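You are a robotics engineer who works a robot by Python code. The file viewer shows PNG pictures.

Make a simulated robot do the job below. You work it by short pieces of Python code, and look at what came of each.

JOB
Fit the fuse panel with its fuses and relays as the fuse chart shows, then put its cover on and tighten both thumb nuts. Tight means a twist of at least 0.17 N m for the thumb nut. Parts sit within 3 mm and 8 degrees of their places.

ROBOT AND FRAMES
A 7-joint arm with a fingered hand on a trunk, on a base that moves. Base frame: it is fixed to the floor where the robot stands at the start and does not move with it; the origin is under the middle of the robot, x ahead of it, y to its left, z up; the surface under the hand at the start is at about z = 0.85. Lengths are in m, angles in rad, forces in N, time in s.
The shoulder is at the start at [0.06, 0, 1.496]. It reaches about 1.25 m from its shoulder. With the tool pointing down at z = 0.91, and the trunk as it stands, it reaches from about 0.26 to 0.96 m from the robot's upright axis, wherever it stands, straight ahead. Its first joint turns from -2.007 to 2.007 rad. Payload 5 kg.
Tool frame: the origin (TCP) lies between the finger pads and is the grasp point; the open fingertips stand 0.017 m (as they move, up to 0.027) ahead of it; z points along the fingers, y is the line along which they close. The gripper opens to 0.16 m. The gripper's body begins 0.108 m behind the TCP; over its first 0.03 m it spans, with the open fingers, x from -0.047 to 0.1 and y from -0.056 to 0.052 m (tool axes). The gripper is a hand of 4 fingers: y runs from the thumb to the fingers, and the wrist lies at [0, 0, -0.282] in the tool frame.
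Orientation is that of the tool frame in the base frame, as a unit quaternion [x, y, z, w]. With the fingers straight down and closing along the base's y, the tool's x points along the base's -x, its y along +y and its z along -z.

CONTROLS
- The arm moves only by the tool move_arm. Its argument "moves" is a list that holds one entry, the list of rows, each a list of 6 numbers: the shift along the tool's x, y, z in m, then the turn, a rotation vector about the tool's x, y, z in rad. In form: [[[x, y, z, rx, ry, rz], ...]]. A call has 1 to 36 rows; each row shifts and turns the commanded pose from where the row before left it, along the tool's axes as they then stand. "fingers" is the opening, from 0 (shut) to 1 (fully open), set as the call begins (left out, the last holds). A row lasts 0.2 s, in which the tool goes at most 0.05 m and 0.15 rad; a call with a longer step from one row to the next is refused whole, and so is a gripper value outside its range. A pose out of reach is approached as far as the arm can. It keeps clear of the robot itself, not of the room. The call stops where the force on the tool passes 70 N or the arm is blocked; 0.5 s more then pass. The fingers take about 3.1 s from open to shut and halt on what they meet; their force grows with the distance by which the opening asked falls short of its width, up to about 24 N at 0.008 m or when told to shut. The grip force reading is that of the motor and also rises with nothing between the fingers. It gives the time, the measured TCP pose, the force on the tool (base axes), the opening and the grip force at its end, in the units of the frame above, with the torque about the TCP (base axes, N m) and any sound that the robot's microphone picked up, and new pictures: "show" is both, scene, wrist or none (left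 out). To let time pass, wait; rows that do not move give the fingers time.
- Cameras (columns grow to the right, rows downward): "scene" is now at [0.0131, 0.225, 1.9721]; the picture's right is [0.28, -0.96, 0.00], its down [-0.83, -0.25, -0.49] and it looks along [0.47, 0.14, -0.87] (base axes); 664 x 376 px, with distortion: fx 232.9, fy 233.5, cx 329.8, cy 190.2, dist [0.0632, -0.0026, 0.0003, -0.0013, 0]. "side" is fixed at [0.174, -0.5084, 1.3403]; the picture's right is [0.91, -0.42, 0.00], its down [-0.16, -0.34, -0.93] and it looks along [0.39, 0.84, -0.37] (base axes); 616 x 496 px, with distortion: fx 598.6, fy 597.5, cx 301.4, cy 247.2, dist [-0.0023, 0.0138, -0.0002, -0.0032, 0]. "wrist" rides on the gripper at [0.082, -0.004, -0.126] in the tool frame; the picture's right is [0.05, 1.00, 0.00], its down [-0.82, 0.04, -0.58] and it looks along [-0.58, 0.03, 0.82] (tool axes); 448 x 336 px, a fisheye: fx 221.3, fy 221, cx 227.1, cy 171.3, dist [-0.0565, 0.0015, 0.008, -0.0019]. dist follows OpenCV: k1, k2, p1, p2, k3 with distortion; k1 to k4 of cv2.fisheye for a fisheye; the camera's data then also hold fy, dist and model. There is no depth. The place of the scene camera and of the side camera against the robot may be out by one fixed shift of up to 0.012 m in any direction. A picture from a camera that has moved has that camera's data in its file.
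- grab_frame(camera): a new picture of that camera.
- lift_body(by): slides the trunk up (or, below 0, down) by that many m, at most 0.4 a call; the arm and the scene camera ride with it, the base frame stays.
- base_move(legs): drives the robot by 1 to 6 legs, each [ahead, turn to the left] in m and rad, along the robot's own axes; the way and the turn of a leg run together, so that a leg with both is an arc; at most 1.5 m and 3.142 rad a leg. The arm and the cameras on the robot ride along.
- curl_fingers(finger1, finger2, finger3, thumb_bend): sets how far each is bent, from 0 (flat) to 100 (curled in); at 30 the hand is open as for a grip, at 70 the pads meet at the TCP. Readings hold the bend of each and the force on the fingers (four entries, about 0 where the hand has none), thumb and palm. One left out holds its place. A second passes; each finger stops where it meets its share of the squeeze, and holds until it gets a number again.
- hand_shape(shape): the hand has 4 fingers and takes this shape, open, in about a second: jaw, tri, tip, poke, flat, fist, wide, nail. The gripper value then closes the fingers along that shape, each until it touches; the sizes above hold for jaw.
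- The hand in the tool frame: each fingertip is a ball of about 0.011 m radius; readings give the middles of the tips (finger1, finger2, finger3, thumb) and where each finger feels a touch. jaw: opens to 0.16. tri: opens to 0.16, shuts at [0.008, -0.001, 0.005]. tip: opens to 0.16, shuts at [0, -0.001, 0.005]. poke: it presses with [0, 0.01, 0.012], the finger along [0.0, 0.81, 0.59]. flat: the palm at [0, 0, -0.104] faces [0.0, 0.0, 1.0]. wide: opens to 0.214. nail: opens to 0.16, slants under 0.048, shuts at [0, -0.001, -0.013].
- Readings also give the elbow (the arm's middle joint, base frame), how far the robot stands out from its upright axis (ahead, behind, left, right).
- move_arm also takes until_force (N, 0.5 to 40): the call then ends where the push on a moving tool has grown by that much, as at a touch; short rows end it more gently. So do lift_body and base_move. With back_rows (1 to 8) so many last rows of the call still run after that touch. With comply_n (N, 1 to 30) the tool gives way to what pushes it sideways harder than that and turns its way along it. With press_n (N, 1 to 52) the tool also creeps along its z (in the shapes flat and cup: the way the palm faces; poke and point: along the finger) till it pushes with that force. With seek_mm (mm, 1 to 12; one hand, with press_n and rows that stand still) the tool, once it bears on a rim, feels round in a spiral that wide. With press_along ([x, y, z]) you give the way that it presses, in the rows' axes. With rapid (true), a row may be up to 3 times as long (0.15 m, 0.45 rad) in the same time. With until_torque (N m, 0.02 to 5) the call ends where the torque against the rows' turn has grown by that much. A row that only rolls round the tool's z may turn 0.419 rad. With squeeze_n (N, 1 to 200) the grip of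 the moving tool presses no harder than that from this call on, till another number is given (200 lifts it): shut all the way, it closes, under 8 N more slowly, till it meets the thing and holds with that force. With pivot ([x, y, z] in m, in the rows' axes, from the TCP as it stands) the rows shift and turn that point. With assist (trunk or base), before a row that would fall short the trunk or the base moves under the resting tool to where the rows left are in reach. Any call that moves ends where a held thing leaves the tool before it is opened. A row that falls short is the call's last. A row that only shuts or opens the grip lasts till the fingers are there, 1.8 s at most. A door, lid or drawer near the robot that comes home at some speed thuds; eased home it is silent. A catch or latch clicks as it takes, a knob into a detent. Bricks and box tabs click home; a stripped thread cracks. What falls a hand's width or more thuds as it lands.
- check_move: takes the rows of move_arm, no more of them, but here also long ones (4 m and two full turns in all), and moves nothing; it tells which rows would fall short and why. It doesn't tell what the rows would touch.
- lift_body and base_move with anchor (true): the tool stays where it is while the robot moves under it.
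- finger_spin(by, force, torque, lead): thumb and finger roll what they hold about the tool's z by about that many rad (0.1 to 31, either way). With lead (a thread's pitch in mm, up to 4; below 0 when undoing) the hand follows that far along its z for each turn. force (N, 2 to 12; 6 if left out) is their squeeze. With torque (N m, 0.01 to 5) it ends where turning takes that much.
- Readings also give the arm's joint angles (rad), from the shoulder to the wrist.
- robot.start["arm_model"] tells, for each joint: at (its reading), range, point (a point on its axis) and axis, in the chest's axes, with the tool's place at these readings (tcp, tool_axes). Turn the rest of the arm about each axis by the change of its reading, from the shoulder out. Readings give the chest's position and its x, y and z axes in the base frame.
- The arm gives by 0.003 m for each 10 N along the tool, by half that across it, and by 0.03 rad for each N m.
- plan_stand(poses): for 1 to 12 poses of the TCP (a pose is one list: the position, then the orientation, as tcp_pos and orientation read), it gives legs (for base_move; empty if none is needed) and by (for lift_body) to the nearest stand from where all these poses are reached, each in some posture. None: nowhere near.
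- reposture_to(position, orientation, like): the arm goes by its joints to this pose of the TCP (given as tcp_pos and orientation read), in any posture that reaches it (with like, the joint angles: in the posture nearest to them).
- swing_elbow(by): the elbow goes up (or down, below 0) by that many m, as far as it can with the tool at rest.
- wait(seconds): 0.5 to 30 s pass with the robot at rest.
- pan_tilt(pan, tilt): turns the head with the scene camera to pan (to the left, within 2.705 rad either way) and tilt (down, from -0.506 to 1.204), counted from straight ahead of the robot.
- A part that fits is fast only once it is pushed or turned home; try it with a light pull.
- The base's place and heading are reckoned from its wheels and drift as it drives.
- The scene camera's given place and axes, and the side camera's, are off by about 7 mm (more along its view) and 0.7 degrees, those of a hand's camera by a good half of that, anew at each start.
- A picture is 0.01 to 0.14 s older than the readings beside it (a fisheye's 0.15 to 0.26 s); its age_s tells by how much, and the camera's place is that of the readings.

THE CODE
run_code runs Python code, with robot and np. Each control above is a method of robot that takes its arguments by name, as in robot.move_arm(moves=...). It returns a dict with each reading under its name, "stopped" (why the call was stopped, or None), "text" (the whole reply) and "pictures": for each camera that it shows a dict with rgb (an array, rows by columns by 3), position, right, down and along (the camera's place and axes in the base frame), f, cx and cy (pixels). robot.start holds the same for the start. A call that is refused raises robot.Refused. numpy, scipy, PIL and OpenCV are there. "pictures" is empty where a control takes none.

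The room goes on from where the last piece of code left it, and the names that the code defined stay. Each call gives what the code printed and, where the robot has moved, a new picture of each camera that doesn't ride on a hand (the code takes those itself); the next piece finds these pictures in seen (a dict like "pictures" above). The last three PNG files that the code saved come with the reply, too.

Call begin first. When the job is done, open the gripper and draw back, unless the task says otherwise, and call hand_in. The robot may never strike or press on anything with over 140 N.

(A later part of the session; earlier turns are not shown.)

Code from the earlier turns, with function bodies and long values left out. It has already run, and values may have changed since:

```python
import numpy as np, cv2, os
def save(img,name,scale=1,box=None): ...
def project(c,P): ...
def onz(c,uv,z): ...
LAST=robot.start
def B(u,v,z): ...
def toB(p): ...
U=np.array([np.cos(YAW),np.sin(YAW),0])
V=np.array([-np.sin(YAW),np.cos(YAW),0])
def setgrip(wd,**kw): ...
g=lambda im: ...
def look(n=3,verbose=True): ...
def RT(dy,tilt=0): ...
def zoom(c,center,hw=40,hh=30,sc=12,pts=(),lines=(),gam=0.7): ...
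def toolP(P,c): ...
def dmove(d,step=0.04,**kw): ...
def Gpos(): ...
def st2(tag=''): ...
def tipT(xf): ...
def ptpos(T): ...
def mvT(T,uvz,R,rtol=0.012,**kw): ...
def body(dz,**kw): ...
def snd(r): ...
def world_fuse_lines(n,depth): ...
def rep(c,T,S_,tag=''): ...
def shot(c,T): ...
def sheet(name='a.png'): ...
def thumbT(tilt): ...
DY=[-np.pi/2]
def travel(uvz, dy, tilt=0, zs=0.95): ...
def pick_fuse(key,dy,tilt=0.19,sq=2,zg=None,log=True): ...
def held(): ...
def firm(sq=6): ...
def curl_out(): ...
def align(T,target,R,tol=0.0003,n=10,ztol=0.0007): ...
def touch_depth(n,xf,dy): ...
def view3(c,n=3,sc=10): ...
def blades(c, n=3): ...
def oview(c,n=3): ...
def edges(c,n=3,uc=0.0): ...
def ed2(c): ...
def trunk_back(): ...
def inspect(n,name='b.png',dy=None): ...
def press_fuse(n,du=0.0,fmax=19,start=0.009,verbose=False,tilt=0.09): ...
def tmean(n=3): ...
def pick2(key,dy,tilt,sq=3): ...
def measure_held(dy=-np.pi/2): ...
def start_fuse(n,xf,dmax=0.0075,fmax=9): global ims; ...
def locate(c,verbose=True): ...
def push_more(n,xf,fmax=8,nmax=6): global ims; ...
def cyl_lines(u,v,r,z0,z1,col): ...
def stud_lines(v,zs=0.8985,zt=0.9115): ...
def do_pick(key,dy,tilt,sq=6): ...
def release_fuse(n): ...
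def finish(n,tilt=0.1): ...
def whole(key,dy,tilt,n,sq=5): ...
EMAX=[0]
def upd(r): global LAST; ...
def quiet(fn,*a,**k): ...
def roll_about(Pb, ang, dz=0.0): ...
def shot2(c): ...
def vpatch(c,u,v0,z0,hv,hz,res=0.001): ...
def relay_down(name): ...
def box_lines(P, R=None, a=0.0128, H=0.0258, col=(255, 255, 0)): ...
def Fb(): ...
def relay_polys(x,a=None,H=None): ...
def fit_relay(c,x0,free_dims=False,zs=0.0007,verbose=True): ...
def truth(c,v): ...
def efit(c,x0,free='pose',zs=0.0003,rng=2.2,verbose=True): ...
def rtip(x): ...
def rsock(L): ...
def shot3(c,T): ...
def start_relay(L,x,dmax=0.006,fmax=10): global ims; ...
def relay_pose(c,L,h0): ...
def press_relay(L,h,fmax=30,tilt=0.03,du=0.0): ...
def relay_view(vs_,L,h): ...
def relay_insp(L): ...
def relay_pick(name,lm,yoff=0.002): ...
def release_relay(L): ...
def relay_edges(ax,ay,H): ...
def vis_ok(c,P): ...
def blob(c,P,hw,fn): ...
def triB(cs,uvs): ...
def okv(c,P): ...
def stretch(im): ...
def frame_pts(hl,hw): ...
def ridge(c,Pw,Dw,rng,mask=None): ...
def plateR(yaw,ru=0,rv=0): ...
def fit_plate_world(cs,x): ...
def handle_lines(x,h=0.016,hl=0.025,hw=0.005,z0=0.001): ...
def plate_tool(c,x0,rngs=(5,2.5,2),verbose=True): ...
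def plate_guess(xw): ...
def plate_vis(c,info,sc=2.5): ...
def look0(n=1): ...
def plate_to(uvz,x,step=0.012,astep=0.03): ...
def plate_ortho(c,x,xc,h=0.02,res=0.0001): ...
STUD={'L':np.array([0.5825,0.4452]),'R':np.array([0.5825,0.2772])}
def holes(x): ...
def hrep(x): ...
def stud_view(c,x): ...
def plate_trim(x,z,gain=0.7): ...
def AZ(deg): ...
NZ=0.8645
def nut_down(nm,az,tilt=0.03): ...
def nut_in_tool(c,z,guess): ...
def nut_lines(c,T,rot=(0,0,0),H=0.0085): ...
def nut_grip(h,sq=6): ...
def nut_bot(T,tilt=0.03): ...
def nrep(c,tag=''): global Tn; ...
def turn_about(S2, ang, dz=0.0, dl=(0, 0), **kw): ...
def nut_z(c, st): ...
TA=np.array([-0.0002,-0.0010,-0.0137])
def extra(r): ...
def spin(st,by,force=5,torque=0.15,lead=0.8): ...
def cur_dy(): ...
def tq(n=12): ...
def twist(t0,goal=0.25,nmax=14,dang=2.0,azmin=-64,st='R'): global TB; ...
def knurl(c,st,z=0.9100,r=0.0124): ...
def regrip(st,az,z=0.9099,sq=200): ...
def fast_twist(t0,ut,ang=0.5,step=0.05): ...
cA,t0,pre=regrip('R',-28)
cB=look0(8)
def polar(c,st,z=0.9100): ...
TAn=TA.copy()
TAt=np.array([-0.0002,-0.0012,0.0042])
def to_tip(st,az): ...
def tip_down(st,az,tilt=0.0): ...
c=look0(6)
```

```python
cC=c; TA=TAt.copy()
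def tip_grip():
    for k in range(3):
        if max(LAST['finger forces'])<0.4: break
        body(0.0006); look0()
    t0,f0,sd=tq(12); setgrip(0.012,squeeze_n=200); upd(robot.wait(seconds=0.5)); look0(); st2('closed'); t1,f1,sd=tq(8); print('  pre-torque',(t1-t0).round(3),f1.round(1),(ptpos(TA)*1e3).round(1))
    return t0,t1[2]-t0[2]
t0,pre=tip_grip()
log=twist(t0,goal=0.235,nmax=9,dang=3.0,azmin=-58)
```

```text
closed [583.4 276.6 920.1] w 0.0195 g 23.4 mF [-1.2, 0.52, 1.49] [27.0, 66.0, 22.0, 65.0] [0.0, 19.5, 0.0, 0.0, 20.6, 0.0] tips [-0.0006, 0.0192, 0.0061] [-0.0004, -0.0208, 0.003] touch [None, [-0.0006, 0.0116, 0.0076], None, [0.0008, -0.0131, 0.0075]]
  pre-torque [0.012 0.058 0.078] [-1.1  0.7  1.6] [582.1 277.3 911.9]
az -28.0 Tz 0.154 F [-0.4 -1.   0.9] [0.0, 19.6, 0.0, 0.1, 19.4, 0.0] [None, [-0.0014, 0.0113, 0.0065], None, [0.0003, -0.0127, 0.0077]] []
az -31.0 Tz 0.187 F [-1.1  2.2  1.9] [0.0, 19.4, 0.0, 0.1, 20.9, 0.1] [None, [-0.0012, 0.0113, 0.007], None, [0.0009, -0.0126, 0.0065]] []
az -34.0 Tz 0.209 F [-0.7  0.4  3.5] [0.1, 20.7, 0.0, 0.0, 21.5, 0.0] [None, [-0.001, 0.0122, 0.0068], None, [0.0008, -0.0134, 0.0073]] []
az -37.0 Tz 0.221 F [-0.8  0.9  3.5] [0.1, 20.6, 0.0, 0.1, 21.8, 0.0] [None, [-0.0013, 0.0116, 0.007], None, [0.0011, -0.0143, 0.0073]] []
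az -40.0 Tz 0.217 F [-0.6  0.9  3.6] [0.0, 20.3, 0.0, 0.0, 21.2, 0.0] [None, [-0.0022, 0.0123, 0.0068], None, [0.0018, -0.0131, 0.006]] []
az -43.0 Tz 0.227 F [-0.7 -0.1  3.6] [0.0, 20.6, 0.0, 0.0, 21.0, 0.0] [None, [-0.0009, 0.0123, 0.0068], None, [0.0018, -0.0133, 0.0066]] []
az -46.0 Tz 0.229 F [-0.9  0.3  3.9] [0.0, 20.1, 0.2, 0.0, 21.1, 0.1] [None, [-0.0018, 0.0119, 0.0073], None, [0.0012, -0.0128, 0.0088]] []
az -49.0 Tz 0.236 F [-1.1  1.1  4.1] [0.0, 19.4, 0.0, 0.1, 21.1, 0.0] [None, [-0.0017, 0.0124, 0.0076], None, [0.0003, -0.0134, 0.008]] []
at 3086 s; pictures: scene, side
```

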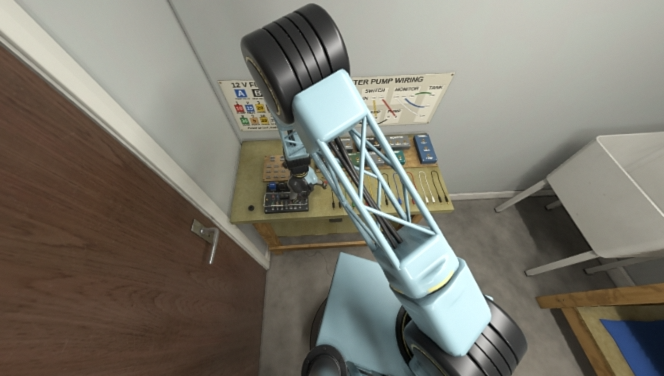

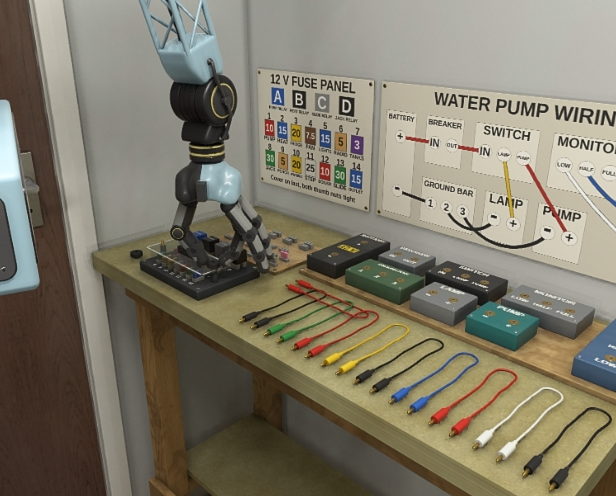

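```python
setgrip(0.031); look0(); body(0.0015); look0()
mvT(TA,np.array([*STUD['R'],0.914]),RT(AZ(-25)),step=0.002,astep=0.08); DY[0]=AZ(-25); look0()
align(TA,np.array([*STUD['R'],0.9128]),RT(DY[0]),tol=0.0004,n=6,ztol=0.0004); cD=look0(8)
def polar2(c,st,z=0.9104):
    P0=B(*STUD[st],z); a=np.radians(np.arange(0,140,0.12)); rr=np.linspace(0.0145,0.0105,110); P=P0+rr[:,None,None]*(np.cos(a)[:,None]*U+np.sin(a)[:,None]*V)
    uv=project(c,P.reshape(-1,3)).reshape(len(rr),len(a),2).astype(np.float32); im=g(cv2.remap(c['rgb'],uv[...,0],uv[...,1],cv2.INTER_CUBIC)).copy()
    for d in range(0,140,10): cv2.putText(im,str(d),(int(d/0.12),10),0,0.35,(255,255,0),1); cv2.line(im,(int(d/0.12),100),(int(d/0.12),109),(255,255,0),1)
    return im
save(np.vstack([polar2(q,'R') for q in (cA,cB,cC,cD)]),'b.png')
save(np.hstack([zoom(q,project(q,B(*STUD['R'],0.910))+[0,-4],26,26,12) for q in (cC,cD)]),'a.png')
```

```text
aligned in 5 [ 0.43  0.47 -0.46]
at 3102 s; pictures: scene, side, b.png, a.png
```

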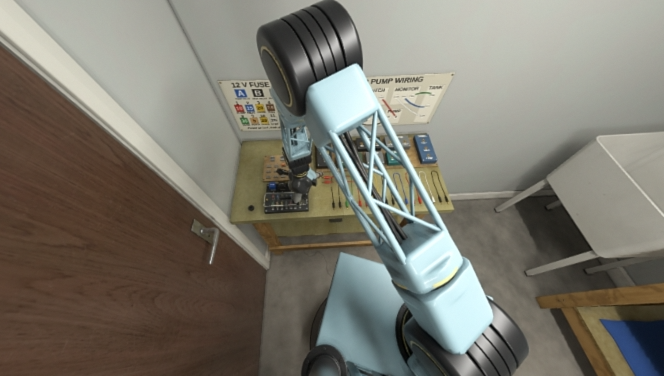

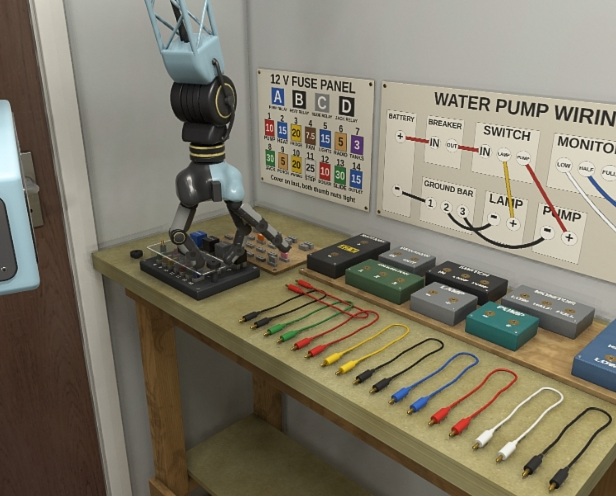

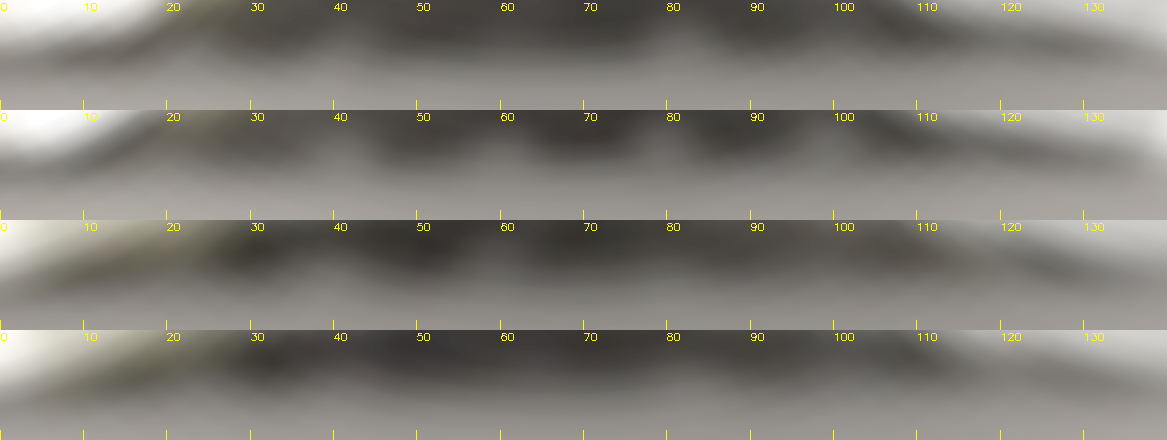

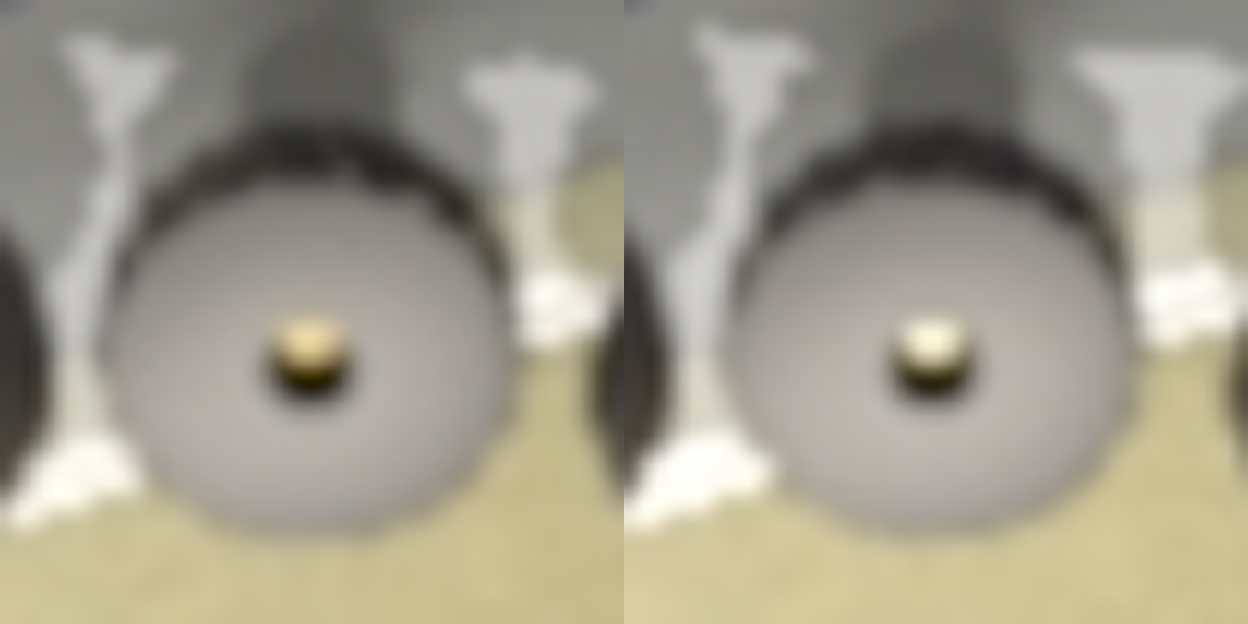

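```python
TA=TAn.copy()
dmove((0,0,0.02),step=0.005); look0(); dmove((0,0,0.025),step=0.012); look0(); trunk_back(); look0()
upd(robot.hand_shape(shape='nail')); setgrip(0.036,squeeze_n=6); look0(); DY[0]=cur_dy(); print(Gpos(),toB(np.array(LAST['elbow'])))
travel((0.60,0.42,0.955),AZ(10),0.03,zs=0.955); look(2,True); print(toB(np.array(LAST['elbow'])))
c,h=nut_down('near',10); print(EMAX)
save(zoom(c,project(c,B(h[0],h[1],NZ)),60,40,9,lines=cyl_lines(h[0],h[1],0.012,0.856,NZ,(255,255,0))),'b.png')
```

```text
[0.5854 0.2761 0.9875] [0.3877 0.2007 1.6791]
  loc n=14 med=0.10 shift [ 0.8 -0.9  0.2 -0.3 -0.1  0.1]
[0.3914 0.2574 1.6177]
  loc n=5 med=0.17 shift [ 1.  -0.7 -0.6 -0.1  0.7  0.9]
  hole seen at [0.564  0.5211 0.8645]
  loc n=4 med=0.18 shift [ 0.8 -0.1 -0.  -0.4  0.3  0.8]
  hole seen at [0.5639 0.521  0.8645]
  FEW LANDMARKS 3
  aligned in 2 [ 0.46  0.22 -0.36]
  FEW LANDMARKS 3
[0.5645 0.522  0.8689] [-0.03, 0.03, -0.16] [0.1, 0.0, 0.0, 0.0, 0.1, 0.0] None
[0.5647 0.522  0.8673] [-0.04, -0.2, 0.33] [0.0, 0.0, 0.1, 0.1, 0.1, 0.0] None
[0.5644 0.5218 0.8667] [-0.1, 0.03, 0.14] [0.0, 0.0, 0.0, 0.1, 0.0, 0.0] None
[0.5645 0.5213 0.8655] [0.23, 0.02, 0.18] [0.0, 0.1, 0.1, 0.0, 0.0, 0.0] None
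[0.5641 0.5215 0.8641] [-0.23, 0.3, 0.2] [0.0, 0.0, 0.0, 0.0, 0.0, 0.0] None
  FEW LANDMARKS 3
[0.5644 0.5216 0.8637] [0.16, 0.04, 0.15] [0.0, 0.0, 0.0, 0.1, 0.1, 0.0] None
[0.5643 0.5219 0.8627] [-0.01, -0.2, 1.29] [0.0, 0.0, 0.0, 0.0, 1.2, 0.0] [None, None, None, [0.0003, -0.0302, -0.0006]]
  loc n=4 med=0.16 shift [ 1.2  0.1 -0.5 -0.3  0.6  0.9]
[np.float64(0.40777540013424324)]
at 3133 s; pictures: scene, side, b.png
```

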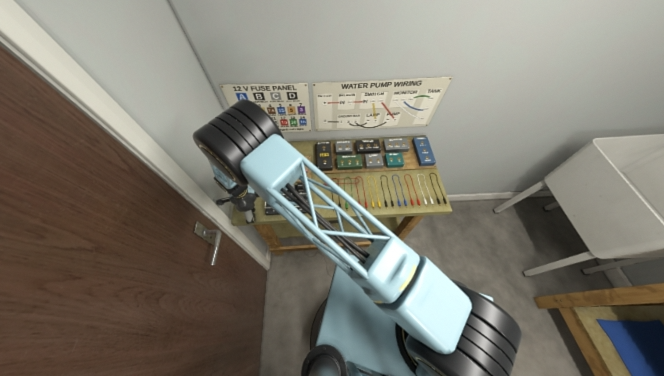

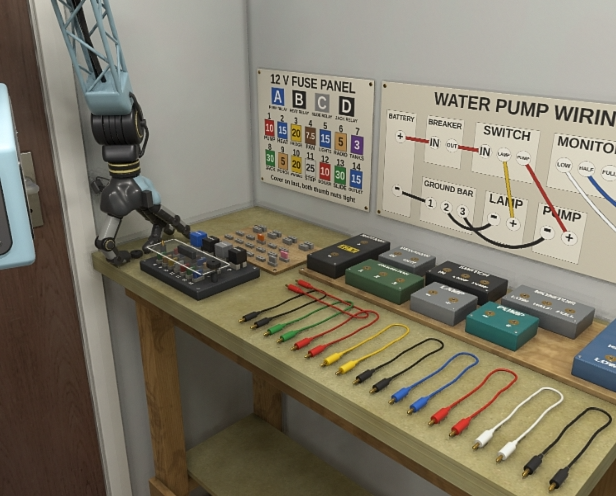

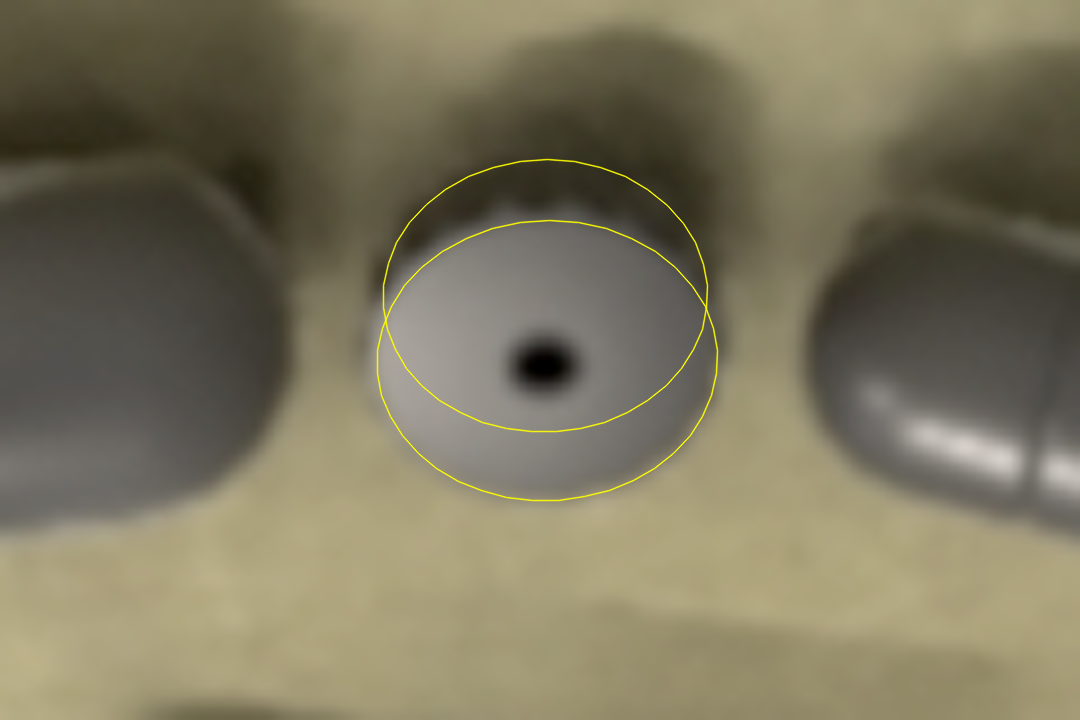

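```python
Tn=nut_grip(h)
assert held()
dmove((0,-0.005,0.03),step=0.008); look0(); dmove((0,-0.015,0.05),step=0.015); look0()
travel((*STUD['L'],0.945),AZ(60),0.03,zs=0.94); c=look(4,True); Tn=nut_in_tool(c,Tn[2],Tn); TB=nut_bot(Tn); print(Tn,LAST['joint angles'],EMAX); R=RT(AZ(60),0.03)
mvT(TB,(*STUD['L'],0.922),R,step=0.01); c=look(4,True); v=[zoom(c,project(c,toolP(Tn,c))+[0,-8],30,34,8,lines=nut_lines(c,Tn)+cyl_lines(*STUD['L'],0.0022,0.897,0.905,(0,255,255)))]
c=align(TB,np.array([*STUD['L'],0.9085]),R,tol=0.0003,n=10); c=look(4,True); v.append(zoom(c,project(c,toolP(Tn,c))+[0,-8],30,34,8,lines=nut_lines(c,Tn)+cyl_lines(*STUD['L'],0.0022,0.897,0.905,(0,255,255))))
save(np.hstack(v),'b.png',1.3); st2()
```

```text
closed [564.9 521.7 854. ] w 0.1322 g 4.3 mF [-0.07, -0.02, 0.35] [4.0, 71.0, 3.0, 55.0] [0.0, 4.3, 0.0, 0.1, 4.5, 0.1] tips [0.0004, 0.0204, -0.0128] [-0.0006, -0.0243, -0.0146] touch [None, [-0.0006, 0.011, -0.0119], None, [0.0007, -0.0126, -0.0134]]
  nut top in tool [ -0.85  -1.02 -14.51]
  FEW LANDMARKS 3
up [565.1 522.  855.7] w 0.1322 g 4.8 mF [0.15, 0.32, -0.13] [4.0, 71.0, 3.0, 55.0] [0.0, 4.3, 0.0, 0.0, 4.3, 0.0] tips [0.0004, 0.0204, -0.0128] [-0.0006, -0.0243, -0.0146] touch [None, [-0.0002, 0.0111, -0.0111], None, [0.0001, -0.0131, -0.0136]]
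  nut top in tool [ -0.76  -1.03 -14.51]
up [564.6 522.4 858.8] w 0.1322 g 4.2 mF [-0.06, -0.19, 0.01] [4.0, 71.0, 3.0, 55.0] [0.1, 4.3, 0.0, 0.0, 4.3, 0.0] tips [0.0004, 0.0204, -0.0128] [-0.0006, -0.0243, -0.0146] touch [None, [-0.0012, 0.0112, -0.0123], None, [0.0009, -0.0126, -0.013]]
  nut top in tool [ -0.75  -1.03 -14.51]
up [564.6 521.7 863. ] w 0.1322 g 3.8 mF [0.18, -0.27, -0.21] [4.0, 71.0, 3.0, 55.0] [0.0, 4.3, 0.0, 0.0, 4.3, 0.1] tips [0.0004, 0.0204, -0.0128] [-0.0006, -0.0243, -0.0146] touch [None, [-0.0008, 0.0111, -0.0128], None, [0.0006, -0.0133, -0.0129]]
  nut top in tool [ -0.75  -1.02 -14.51]
  bend [4.0, 71.0, 3.0, 55.0] [0.0, 4.3, 0.0, 0.0, 4.3, 0.1]
  nut top in tool [ -0.75  -1.03 -14.51] [[-0.0011  0.0109 -0.012 ]
 [ 0.0007 -0.0126 -0.0127]]
  loc n=12 med=0.09 shift [-0.5  0.6  0.1 -0.3  0.6 -0.2]
[-0.0007 -0.0012 -0.0145] [-0.929, 0.986, 0.182, 1.674, -0.305, 0.475, -0.082] [np.float64(0.40777540013424324)]
  loc n=11 med=0.10 shift [ 0.3  0.2 -0.3 -0.  -0.   0.2]
  aligned in 8 [-0.11 -0.25  0.21]
  loc n=12 med=0.09 shift [ 1.1  0.6  0.3  0.2 -0.   0. ]
 [583.  446.7 910.7] w 0.1321 g 3.9 mF [0.17, -0.04, 0.07] [4.0, 71.0, 3.0, 55.0] [0.0, 4.3, 0.0, 0.1, 4.3, 0.0] tips [0.0004, 0.0204, -0.0128] [-0.0006, -0.0243, -0.0146] touch [None, [-0.0013, 0.0112, -0.0118], None, [0.0009, -0.0135, -0.0133]]
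at 3163 s; pictures: scene, side, a.png, b.png
```

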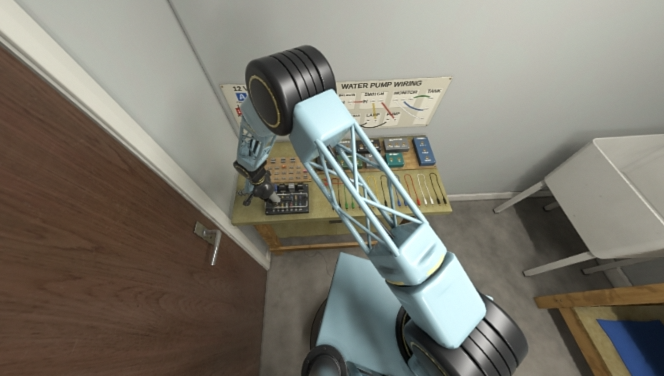

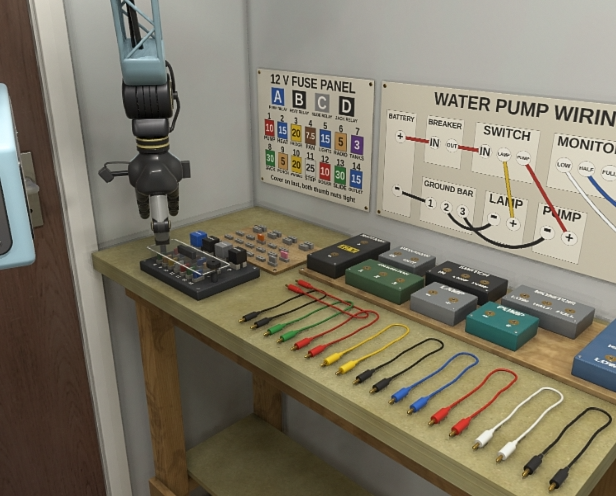

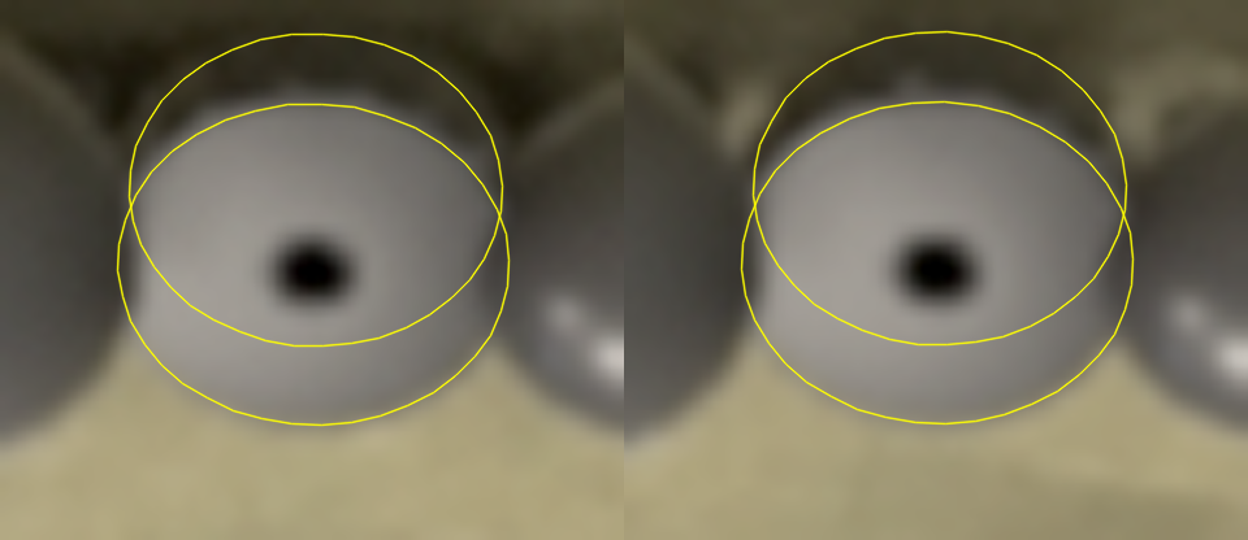

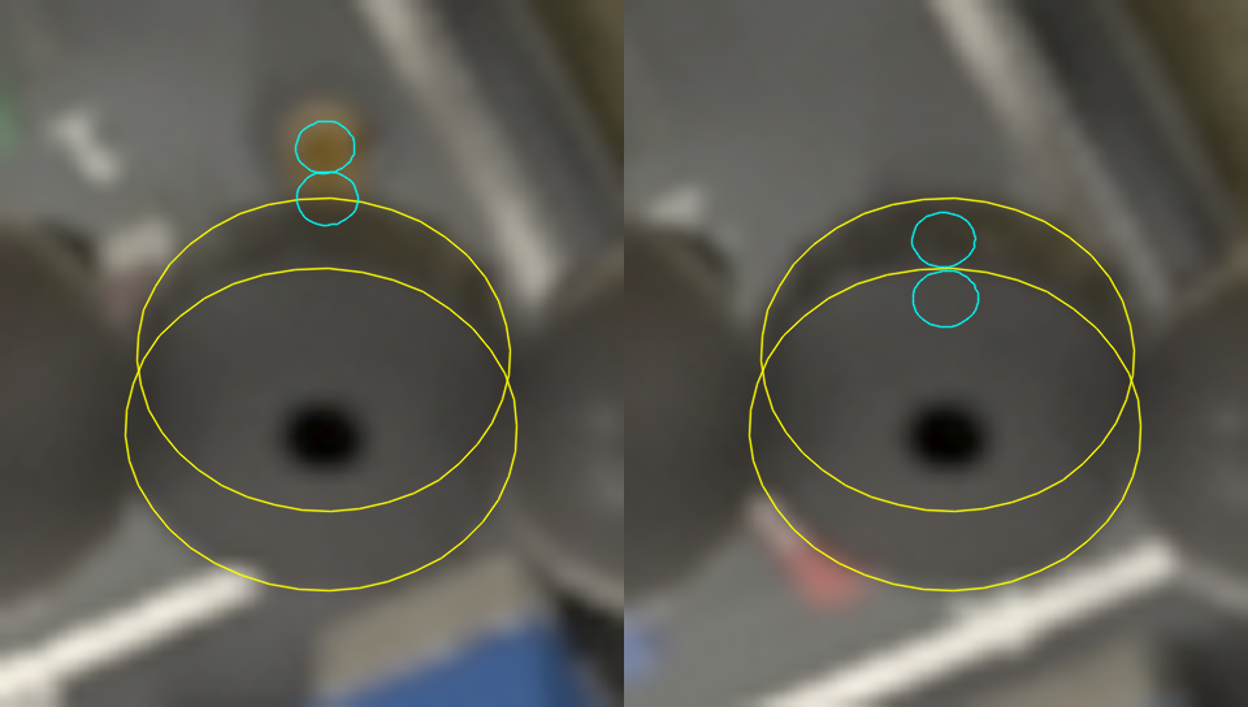

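```python
S_=np.array([*STUD['L'],0.905])
for k in range(16):
    r=body(-0.0008); c=look0(1); nrep(c,snd(r))
    if LAST['mean force'][2]>1.8 or max(LAST['finger forces'][0],LAST['finger forces'][2])>0.5: break
assert ptpos(TB)[2]<0.902, 'not on the stud'
for k in range(5):
    F=Fb(); r=turn_about(None,np.radians(9),dz=-0.0002 if F[2]<1.5 else 0,dl=np.clip(F[:2]*0.00025,-0.0005,0.0005)); c=look0(1); nrep(c,snd(r))
c=look(4,True); print(nut_z(c,'L')); save(zoom(c,project(c,toolP(Tn,c))+[0,-8],60,44,8,lines=nut_lines(c,Tn)),'a.png'); st2()
```

```text
[] [-0.1  -0.2   3.71] F [ 0.   0.2 -0.1] Tq [0.0, -0.05, 0.01] ff [0.2, 4.1, 0.0, 0.1, 4.3, 0.0] hole [-0.71 -1.06] []
[] [ 0.09 -1.04  2.26] F [ 0.1 -0.1 -0.1] Tq [-0.05, -0.02, 0.01] ff [0.0, 4.2, 0.0, 0.0, 4.2, 0.0] hole [-0.71 -1.07] []
[] [ 0.24 -0.25  1.71] F [-0.2 -0.  -0. ] Tq [0.05, -0.01, -0.02] ff [0.0, 4.2, 0.1, 0.0, 4.2, 0.1] hole [-0.7 -1.1] []
[] [ 0.09 -0.32  0.65] F [ 0.  -0.  -0.1] Tq [0.0, 0.02, 0.03] ff [0.0, 4.1, 0.0, 0.0, 4.3, 0.0] hole [-0.72 -1.07] []
[] [-0.62 -0.69 -0.09] F [ 0.4 -0.1  0.1] Tq [0.0, 0.01, 0.0] ff [0.0, 4.3, 0.0, 0.1, 4.2, 0.1] hole [-0.7  -1.06] []
[] [-0.44 -0.32 -0.4 ] F [ 0.1 -0.   0. ] Tq [-0.02, 0.0, -0.01] ff [0.0, 4.1, 0.1, 0.0, 4.2, 0.1] hole [-0.67 -1.08] []
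[] [-0.14 -0.53 -1.82] F [-0.2 -0.1 -0.2] Tq [-0.01, -0.01, 0.0] ff [0.1, 4.2, 0.1, 0.0, 4.3, 0.1] hole [-0.67 -1.08] []
[] [-0.02 -0.19 -2.12] F [-0.1 -0.2 -0.1] Tq [0.03, 0.04, 0.01] ff [0.1, 4.1, 0.0, 0.1, 4.4, 0.1] hole [-0.64 -1.12] []
[] [-0.01 -0.58 -3.74] F [-0.3  1.  -0.6] Tq [0.01, -0.01, 0.01] ff [0.0, 4.8, 0.0, 0.0, 3.6, 0.1] hole [-0.31 -0.78] []
[] [ 0.04 -0.38 -3.96] F [-0.9  0.4  0.4] Tq [0.0, -0.03, 0.07] ff [0.0, 4.2, 0.0, 0.0, 4.6, 0.1] hole [-0.52 -0.9 ] []
[] [-0.02 -0.35 -4.71] F [-1.1 -0.5  2. ] Tq [-0.02, -0.04, 0.01] ff [0.0, 4.6, 0.0, 0.0, 5.6, 0.0] hole [-1.03 -0.9 ] []
[] [-0.23 -0.22 -4.73] F [-1.  -0.6  2.2] Tq [-0.01, 0.01, 0.01] ff [0.0, 4.9, 0.0, 0.0, 5.7, 0.0] hole [-1.19 -0.84] []
[] [-0.74 -0.36 -4.6 ] F [0.3 0.2 1.4] Tq [0.0, 0.02, 0.01] ff [0.0, 4.8, 0.1, 0.0, 4.5, 0.0] hole [-1.26 -0.38] []
[] [-0.72 -0.34 -4.73] F [0.4 0.1 1.2] Tq [0.01, 0.02, 0.0] ff [0.1, 4.6, 0.0, 0.1, 4.7, 0.1] hole [-1.26 -0.4 ] []
[] [-0.48 -0.74 -5.18] F [0.2 1.5 1.7] Tq [-0.02, -0.06, 0.02] ff [0.0, 5.4, 0.0, 0.0, 4.7, 0.0] hole [-1.16 -0.45] []
[] [-0.49 -0.12 -4.92] F [-1.1 -0.1  1.2] Tq [0.01, -0.04, 0.03] ff [0.1, 4.5, 0.0, 0.0, 5.5, 0.1] hole [-1.39 -0.72] []
  loc n=4 med=0.11 shift [ 0.4  0.2 -0.   0.3 -0.1  0.1]
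(np.float64(913.5), np.float64(0.07))
 [583.7 445.9 902.1] w 0.1318 g 5.0 mF [-0.93, -0.65, 0.92] [4.0, 71.0, 3.0, 55.0] [0.0, 4.5, 0.1, 0.0, 5.5, 0.0] tips [0.0004, 0.0204, -0.0128] [0.0004, -0.0229, -0.0139] touch [None, [-0.0015, 0.0119, -0.0128], None, [0.0016, -0.0133, -0.0139]]
at 3187 s; pictures: scene, side, a.png
```

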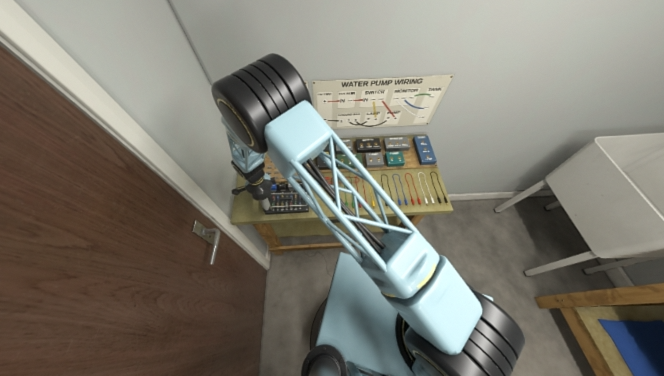

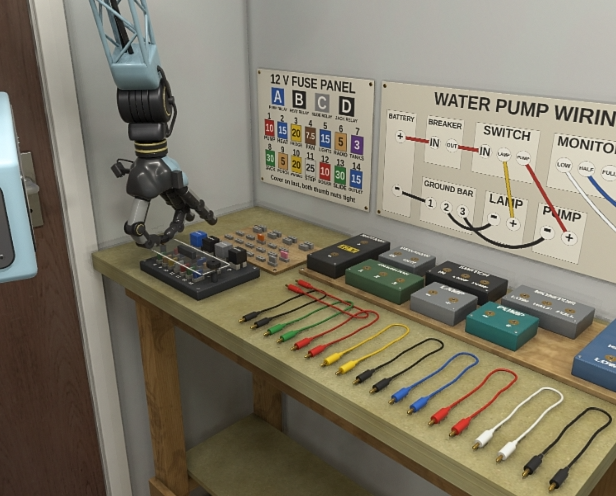

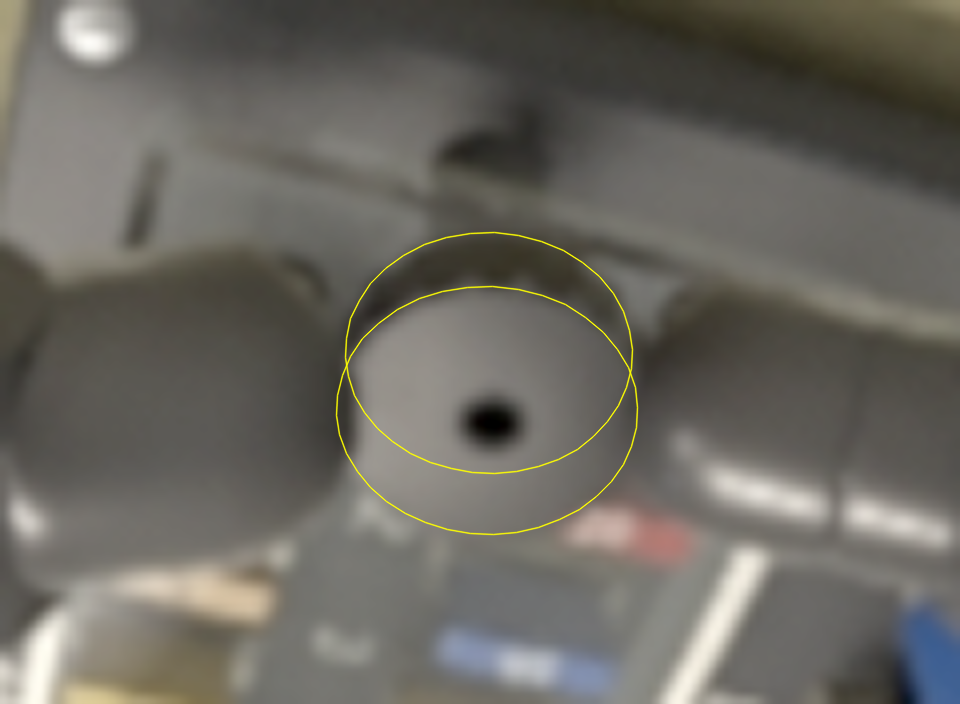

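```python
setgrip(0.033); look0(); body(0.001); look0()
mvT(TA,np.array([*STUD['L'],0.913]),RT(AZ(56)),step=0.002,astep=0.08); DY[0]=AZ(56); look0()
c=align(TA,np.array([*STUD['L'],0.9118]),RT(DY[0]),tol=0.0004,n=8,ztol=0.0004); c=look0(4); print(nut_z(c,'L')); st2()
for k in range(3):
    r,c=spin('L',6.3)
    if r['stopped'] or LAST['mean force'][2]>1.5: break
print(np.degrees(cur_dy())+90,EMAX)
save(zoom(c,project(c,toolP(TA,c))+[0,-8],60,44,8,lines=cyl_lines(*STUD['L'],0.012,0.9025,0.911,(255,255,0))),'a.png')
```

```text
aligned in 1 [-0.2  -0.22 -0.2 ]
(np.float64(913.3), np.float64(0.02))
 [583.2 446.1 901.8] w 0.0329 g 0.0 mF [0.38, 0.1, -0.12] [1.0, 67.0, 1.0, 52.0] [0.0, 0.1, 0.0, 0.0, 0.0, 0.0] tips [-0.0001, 0.0272, -0.0121] [-0.0005, -0.0296, -0.0133] touch None
['touch: [-, -, [-0.0323, 0.0895, -0.0084], -]', 'fingers rolled: 1.134', 'strokes: 3', 'stopped: the twist at the wrist rose to the torque asked for'] the twist at the wrist rose to the torque asked for nut (np.float64(913.66), np.float64(0.05)) TA [584.  445.5 912. ] F [1.1, 0.18, 0.23] [0.0, 0.1, 1.2, 0.0, 0.0, 0.1] n 9
-12.49002510464409 [np.float64(0.40777540013424324)]
at 3211 s; pictures: scene, side, a.png
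```

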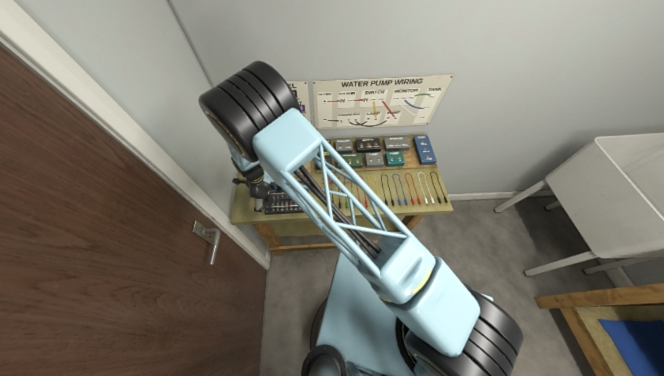

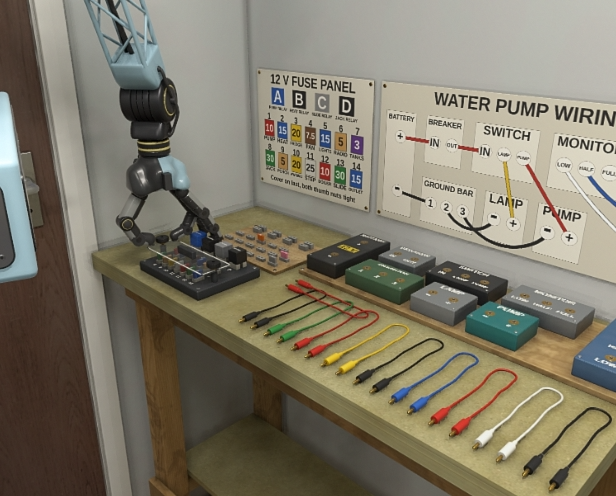

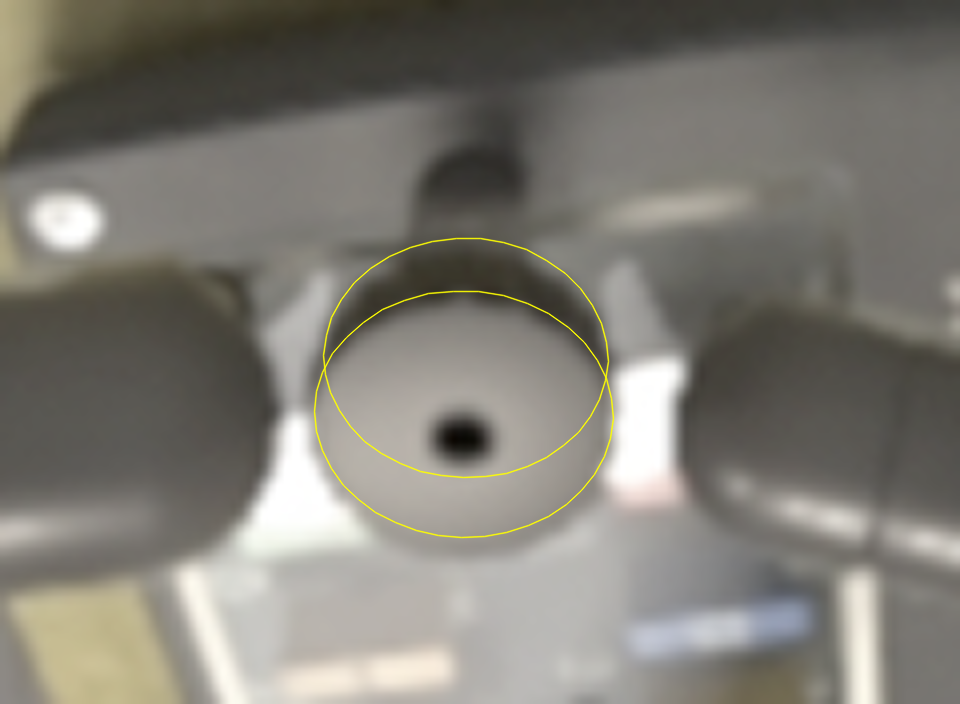

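```python
print(LAST['bend'],LAST['fingertips']); DY[0]=cur_dy()
dmove((0,0,0.004),step=0.002); look0(); st2()
dmove((0,0,0.02),step=0.005); look0(); st2(); print(LAST['fingertips'])
dmove((0,0,0.02),step=0.01); look0(); trunk_back(); look0()
travel((0.6545,0.43,0.95),AZ(0),zs=0.95); look0()
save(np.vstack([relay_insp('A'),relay_insp('B')]),'a.png')
```

```text
[23.0, 68.0, 20.0, 52.0] [[0.0307, 0.1002, 0.0008], [-0.0004, 0.0252, -0.0115], [-0.0296, 0.1036, -0.0001], [-0.0005, -0.0296, -0.0133]]
 [584.4 444.3 905.8] w 0.0291 g 0.1 mF [0.71, 0.07, 0.03] [23.0, 68.0, 20.0, 52.0] [0.1, 0.1, 0.8, 0.0, 0.0, 0.0] tips [-0.0004, 0.0252, -0.0115] [-0.0005, -0.0296, -0.0133] touch [None, None, [-0.0326, 0.0911, -0.0061], None]
 [585.1 445.  926.4] w 0.0296 g 0.1 mF [0.05, 0.08, -0.12] [2.0, 68.0, 2.0, 53.0] [0.1, 0.0, 0.0, 0.0, 0.0, 0.0] tips [-0.0004, 0.0252, -0.0115] [-0.0004, -0.0279, -0.0145] touch None
[[0.03, 0.1233, -0.0154], [-0.0004, 0.0252, -0.0115], [-0.0301, 0.1238, -0.0152], [-0.0004, -0.0279, -0.0145]]
at 3226 s; pictures: scene, side, a.png
```

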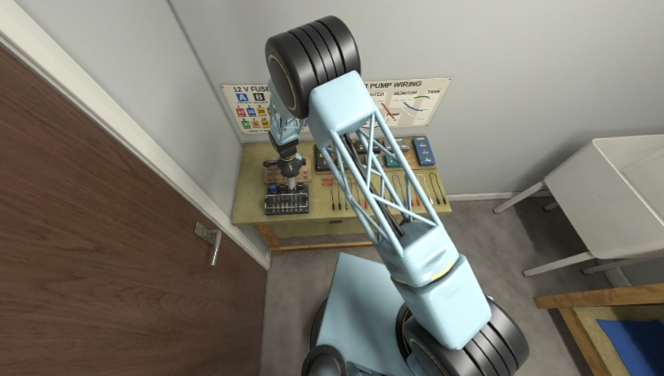

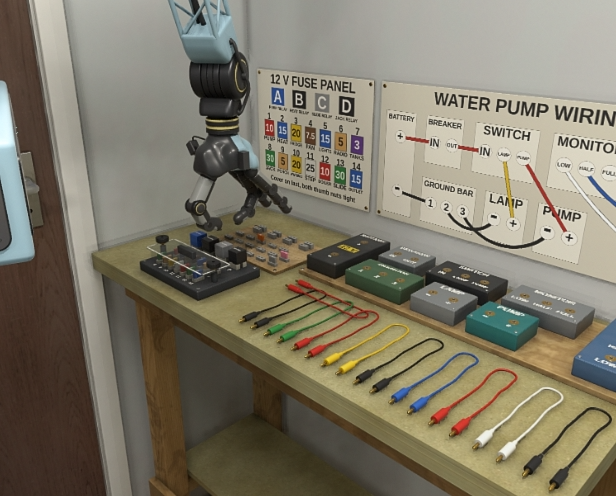

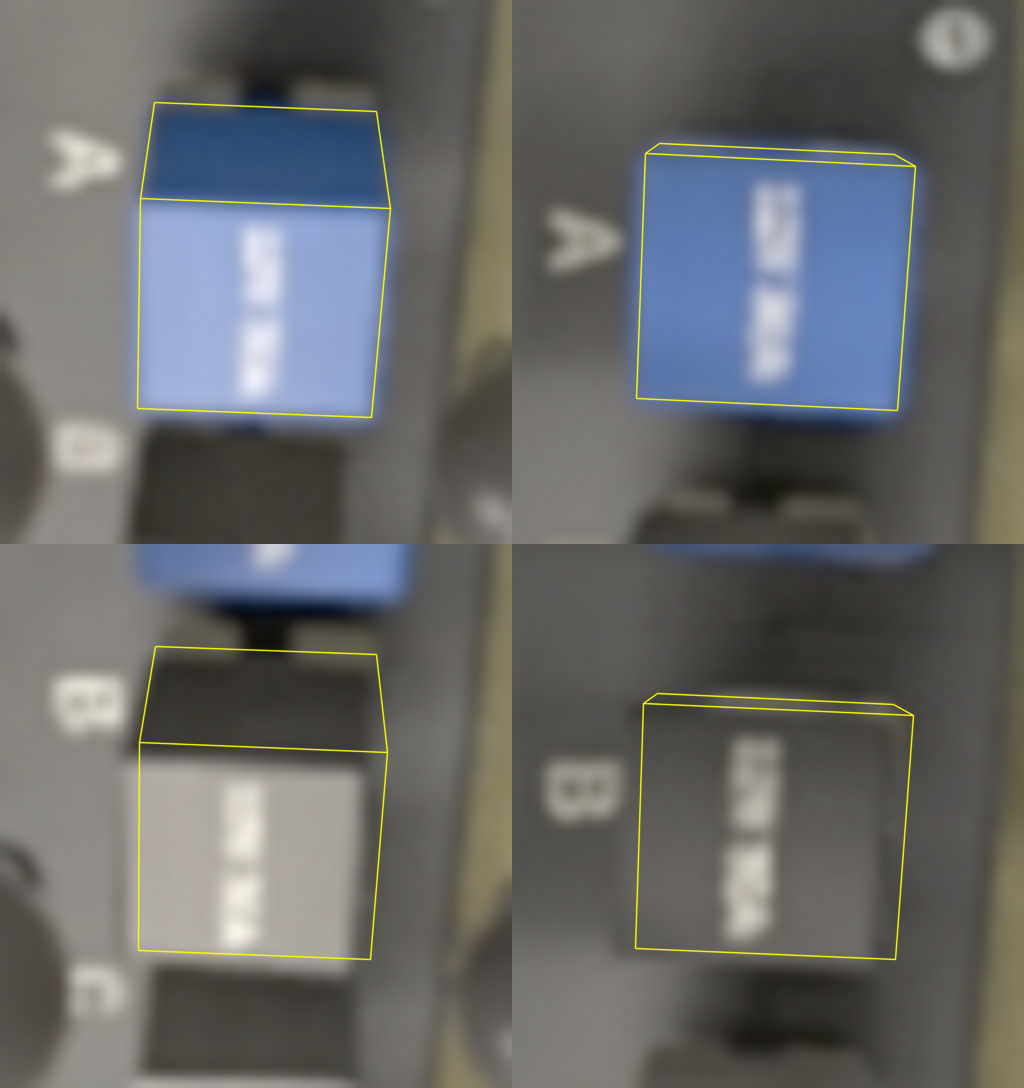

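```python
save(np.vstack([relay_insp('C'),relay_insp('D')]),'b.png')
h=press_relay('B',0.002,fmax=26,du=0.003); save(relay_insp('B'),'a.png')
```

```text
aligned in 2 [-0.33 -0.56 -0.58]
  press 3.9:-0.1 2.7:-0.0 1.6:0.4(y-16) 1.0:2.2(y-16) 1.0:5.3(y-17) 1.0:7.6(y-19) 0.5:9.0(y-19) 0.6:11.9(y-20) 0.2:13.3(y-21) -0.7:14.4(y-20) -0.7:18.1(y-21) -1.1:18.6(y-22) -1.3:23.0(y-20) -1.1:25.6(y-21) -1.4:27.1(y-20)
  heard [] ff [0.0, 0.1, 0.1, 0.0, 27.4, 0.0] touch [None, None, None, [0.0002, -0.02, -0.0026]] [-0.0007, -0.0197, -0.015]
at 3267 s; pictures: scene, side, b.png, a.png
```

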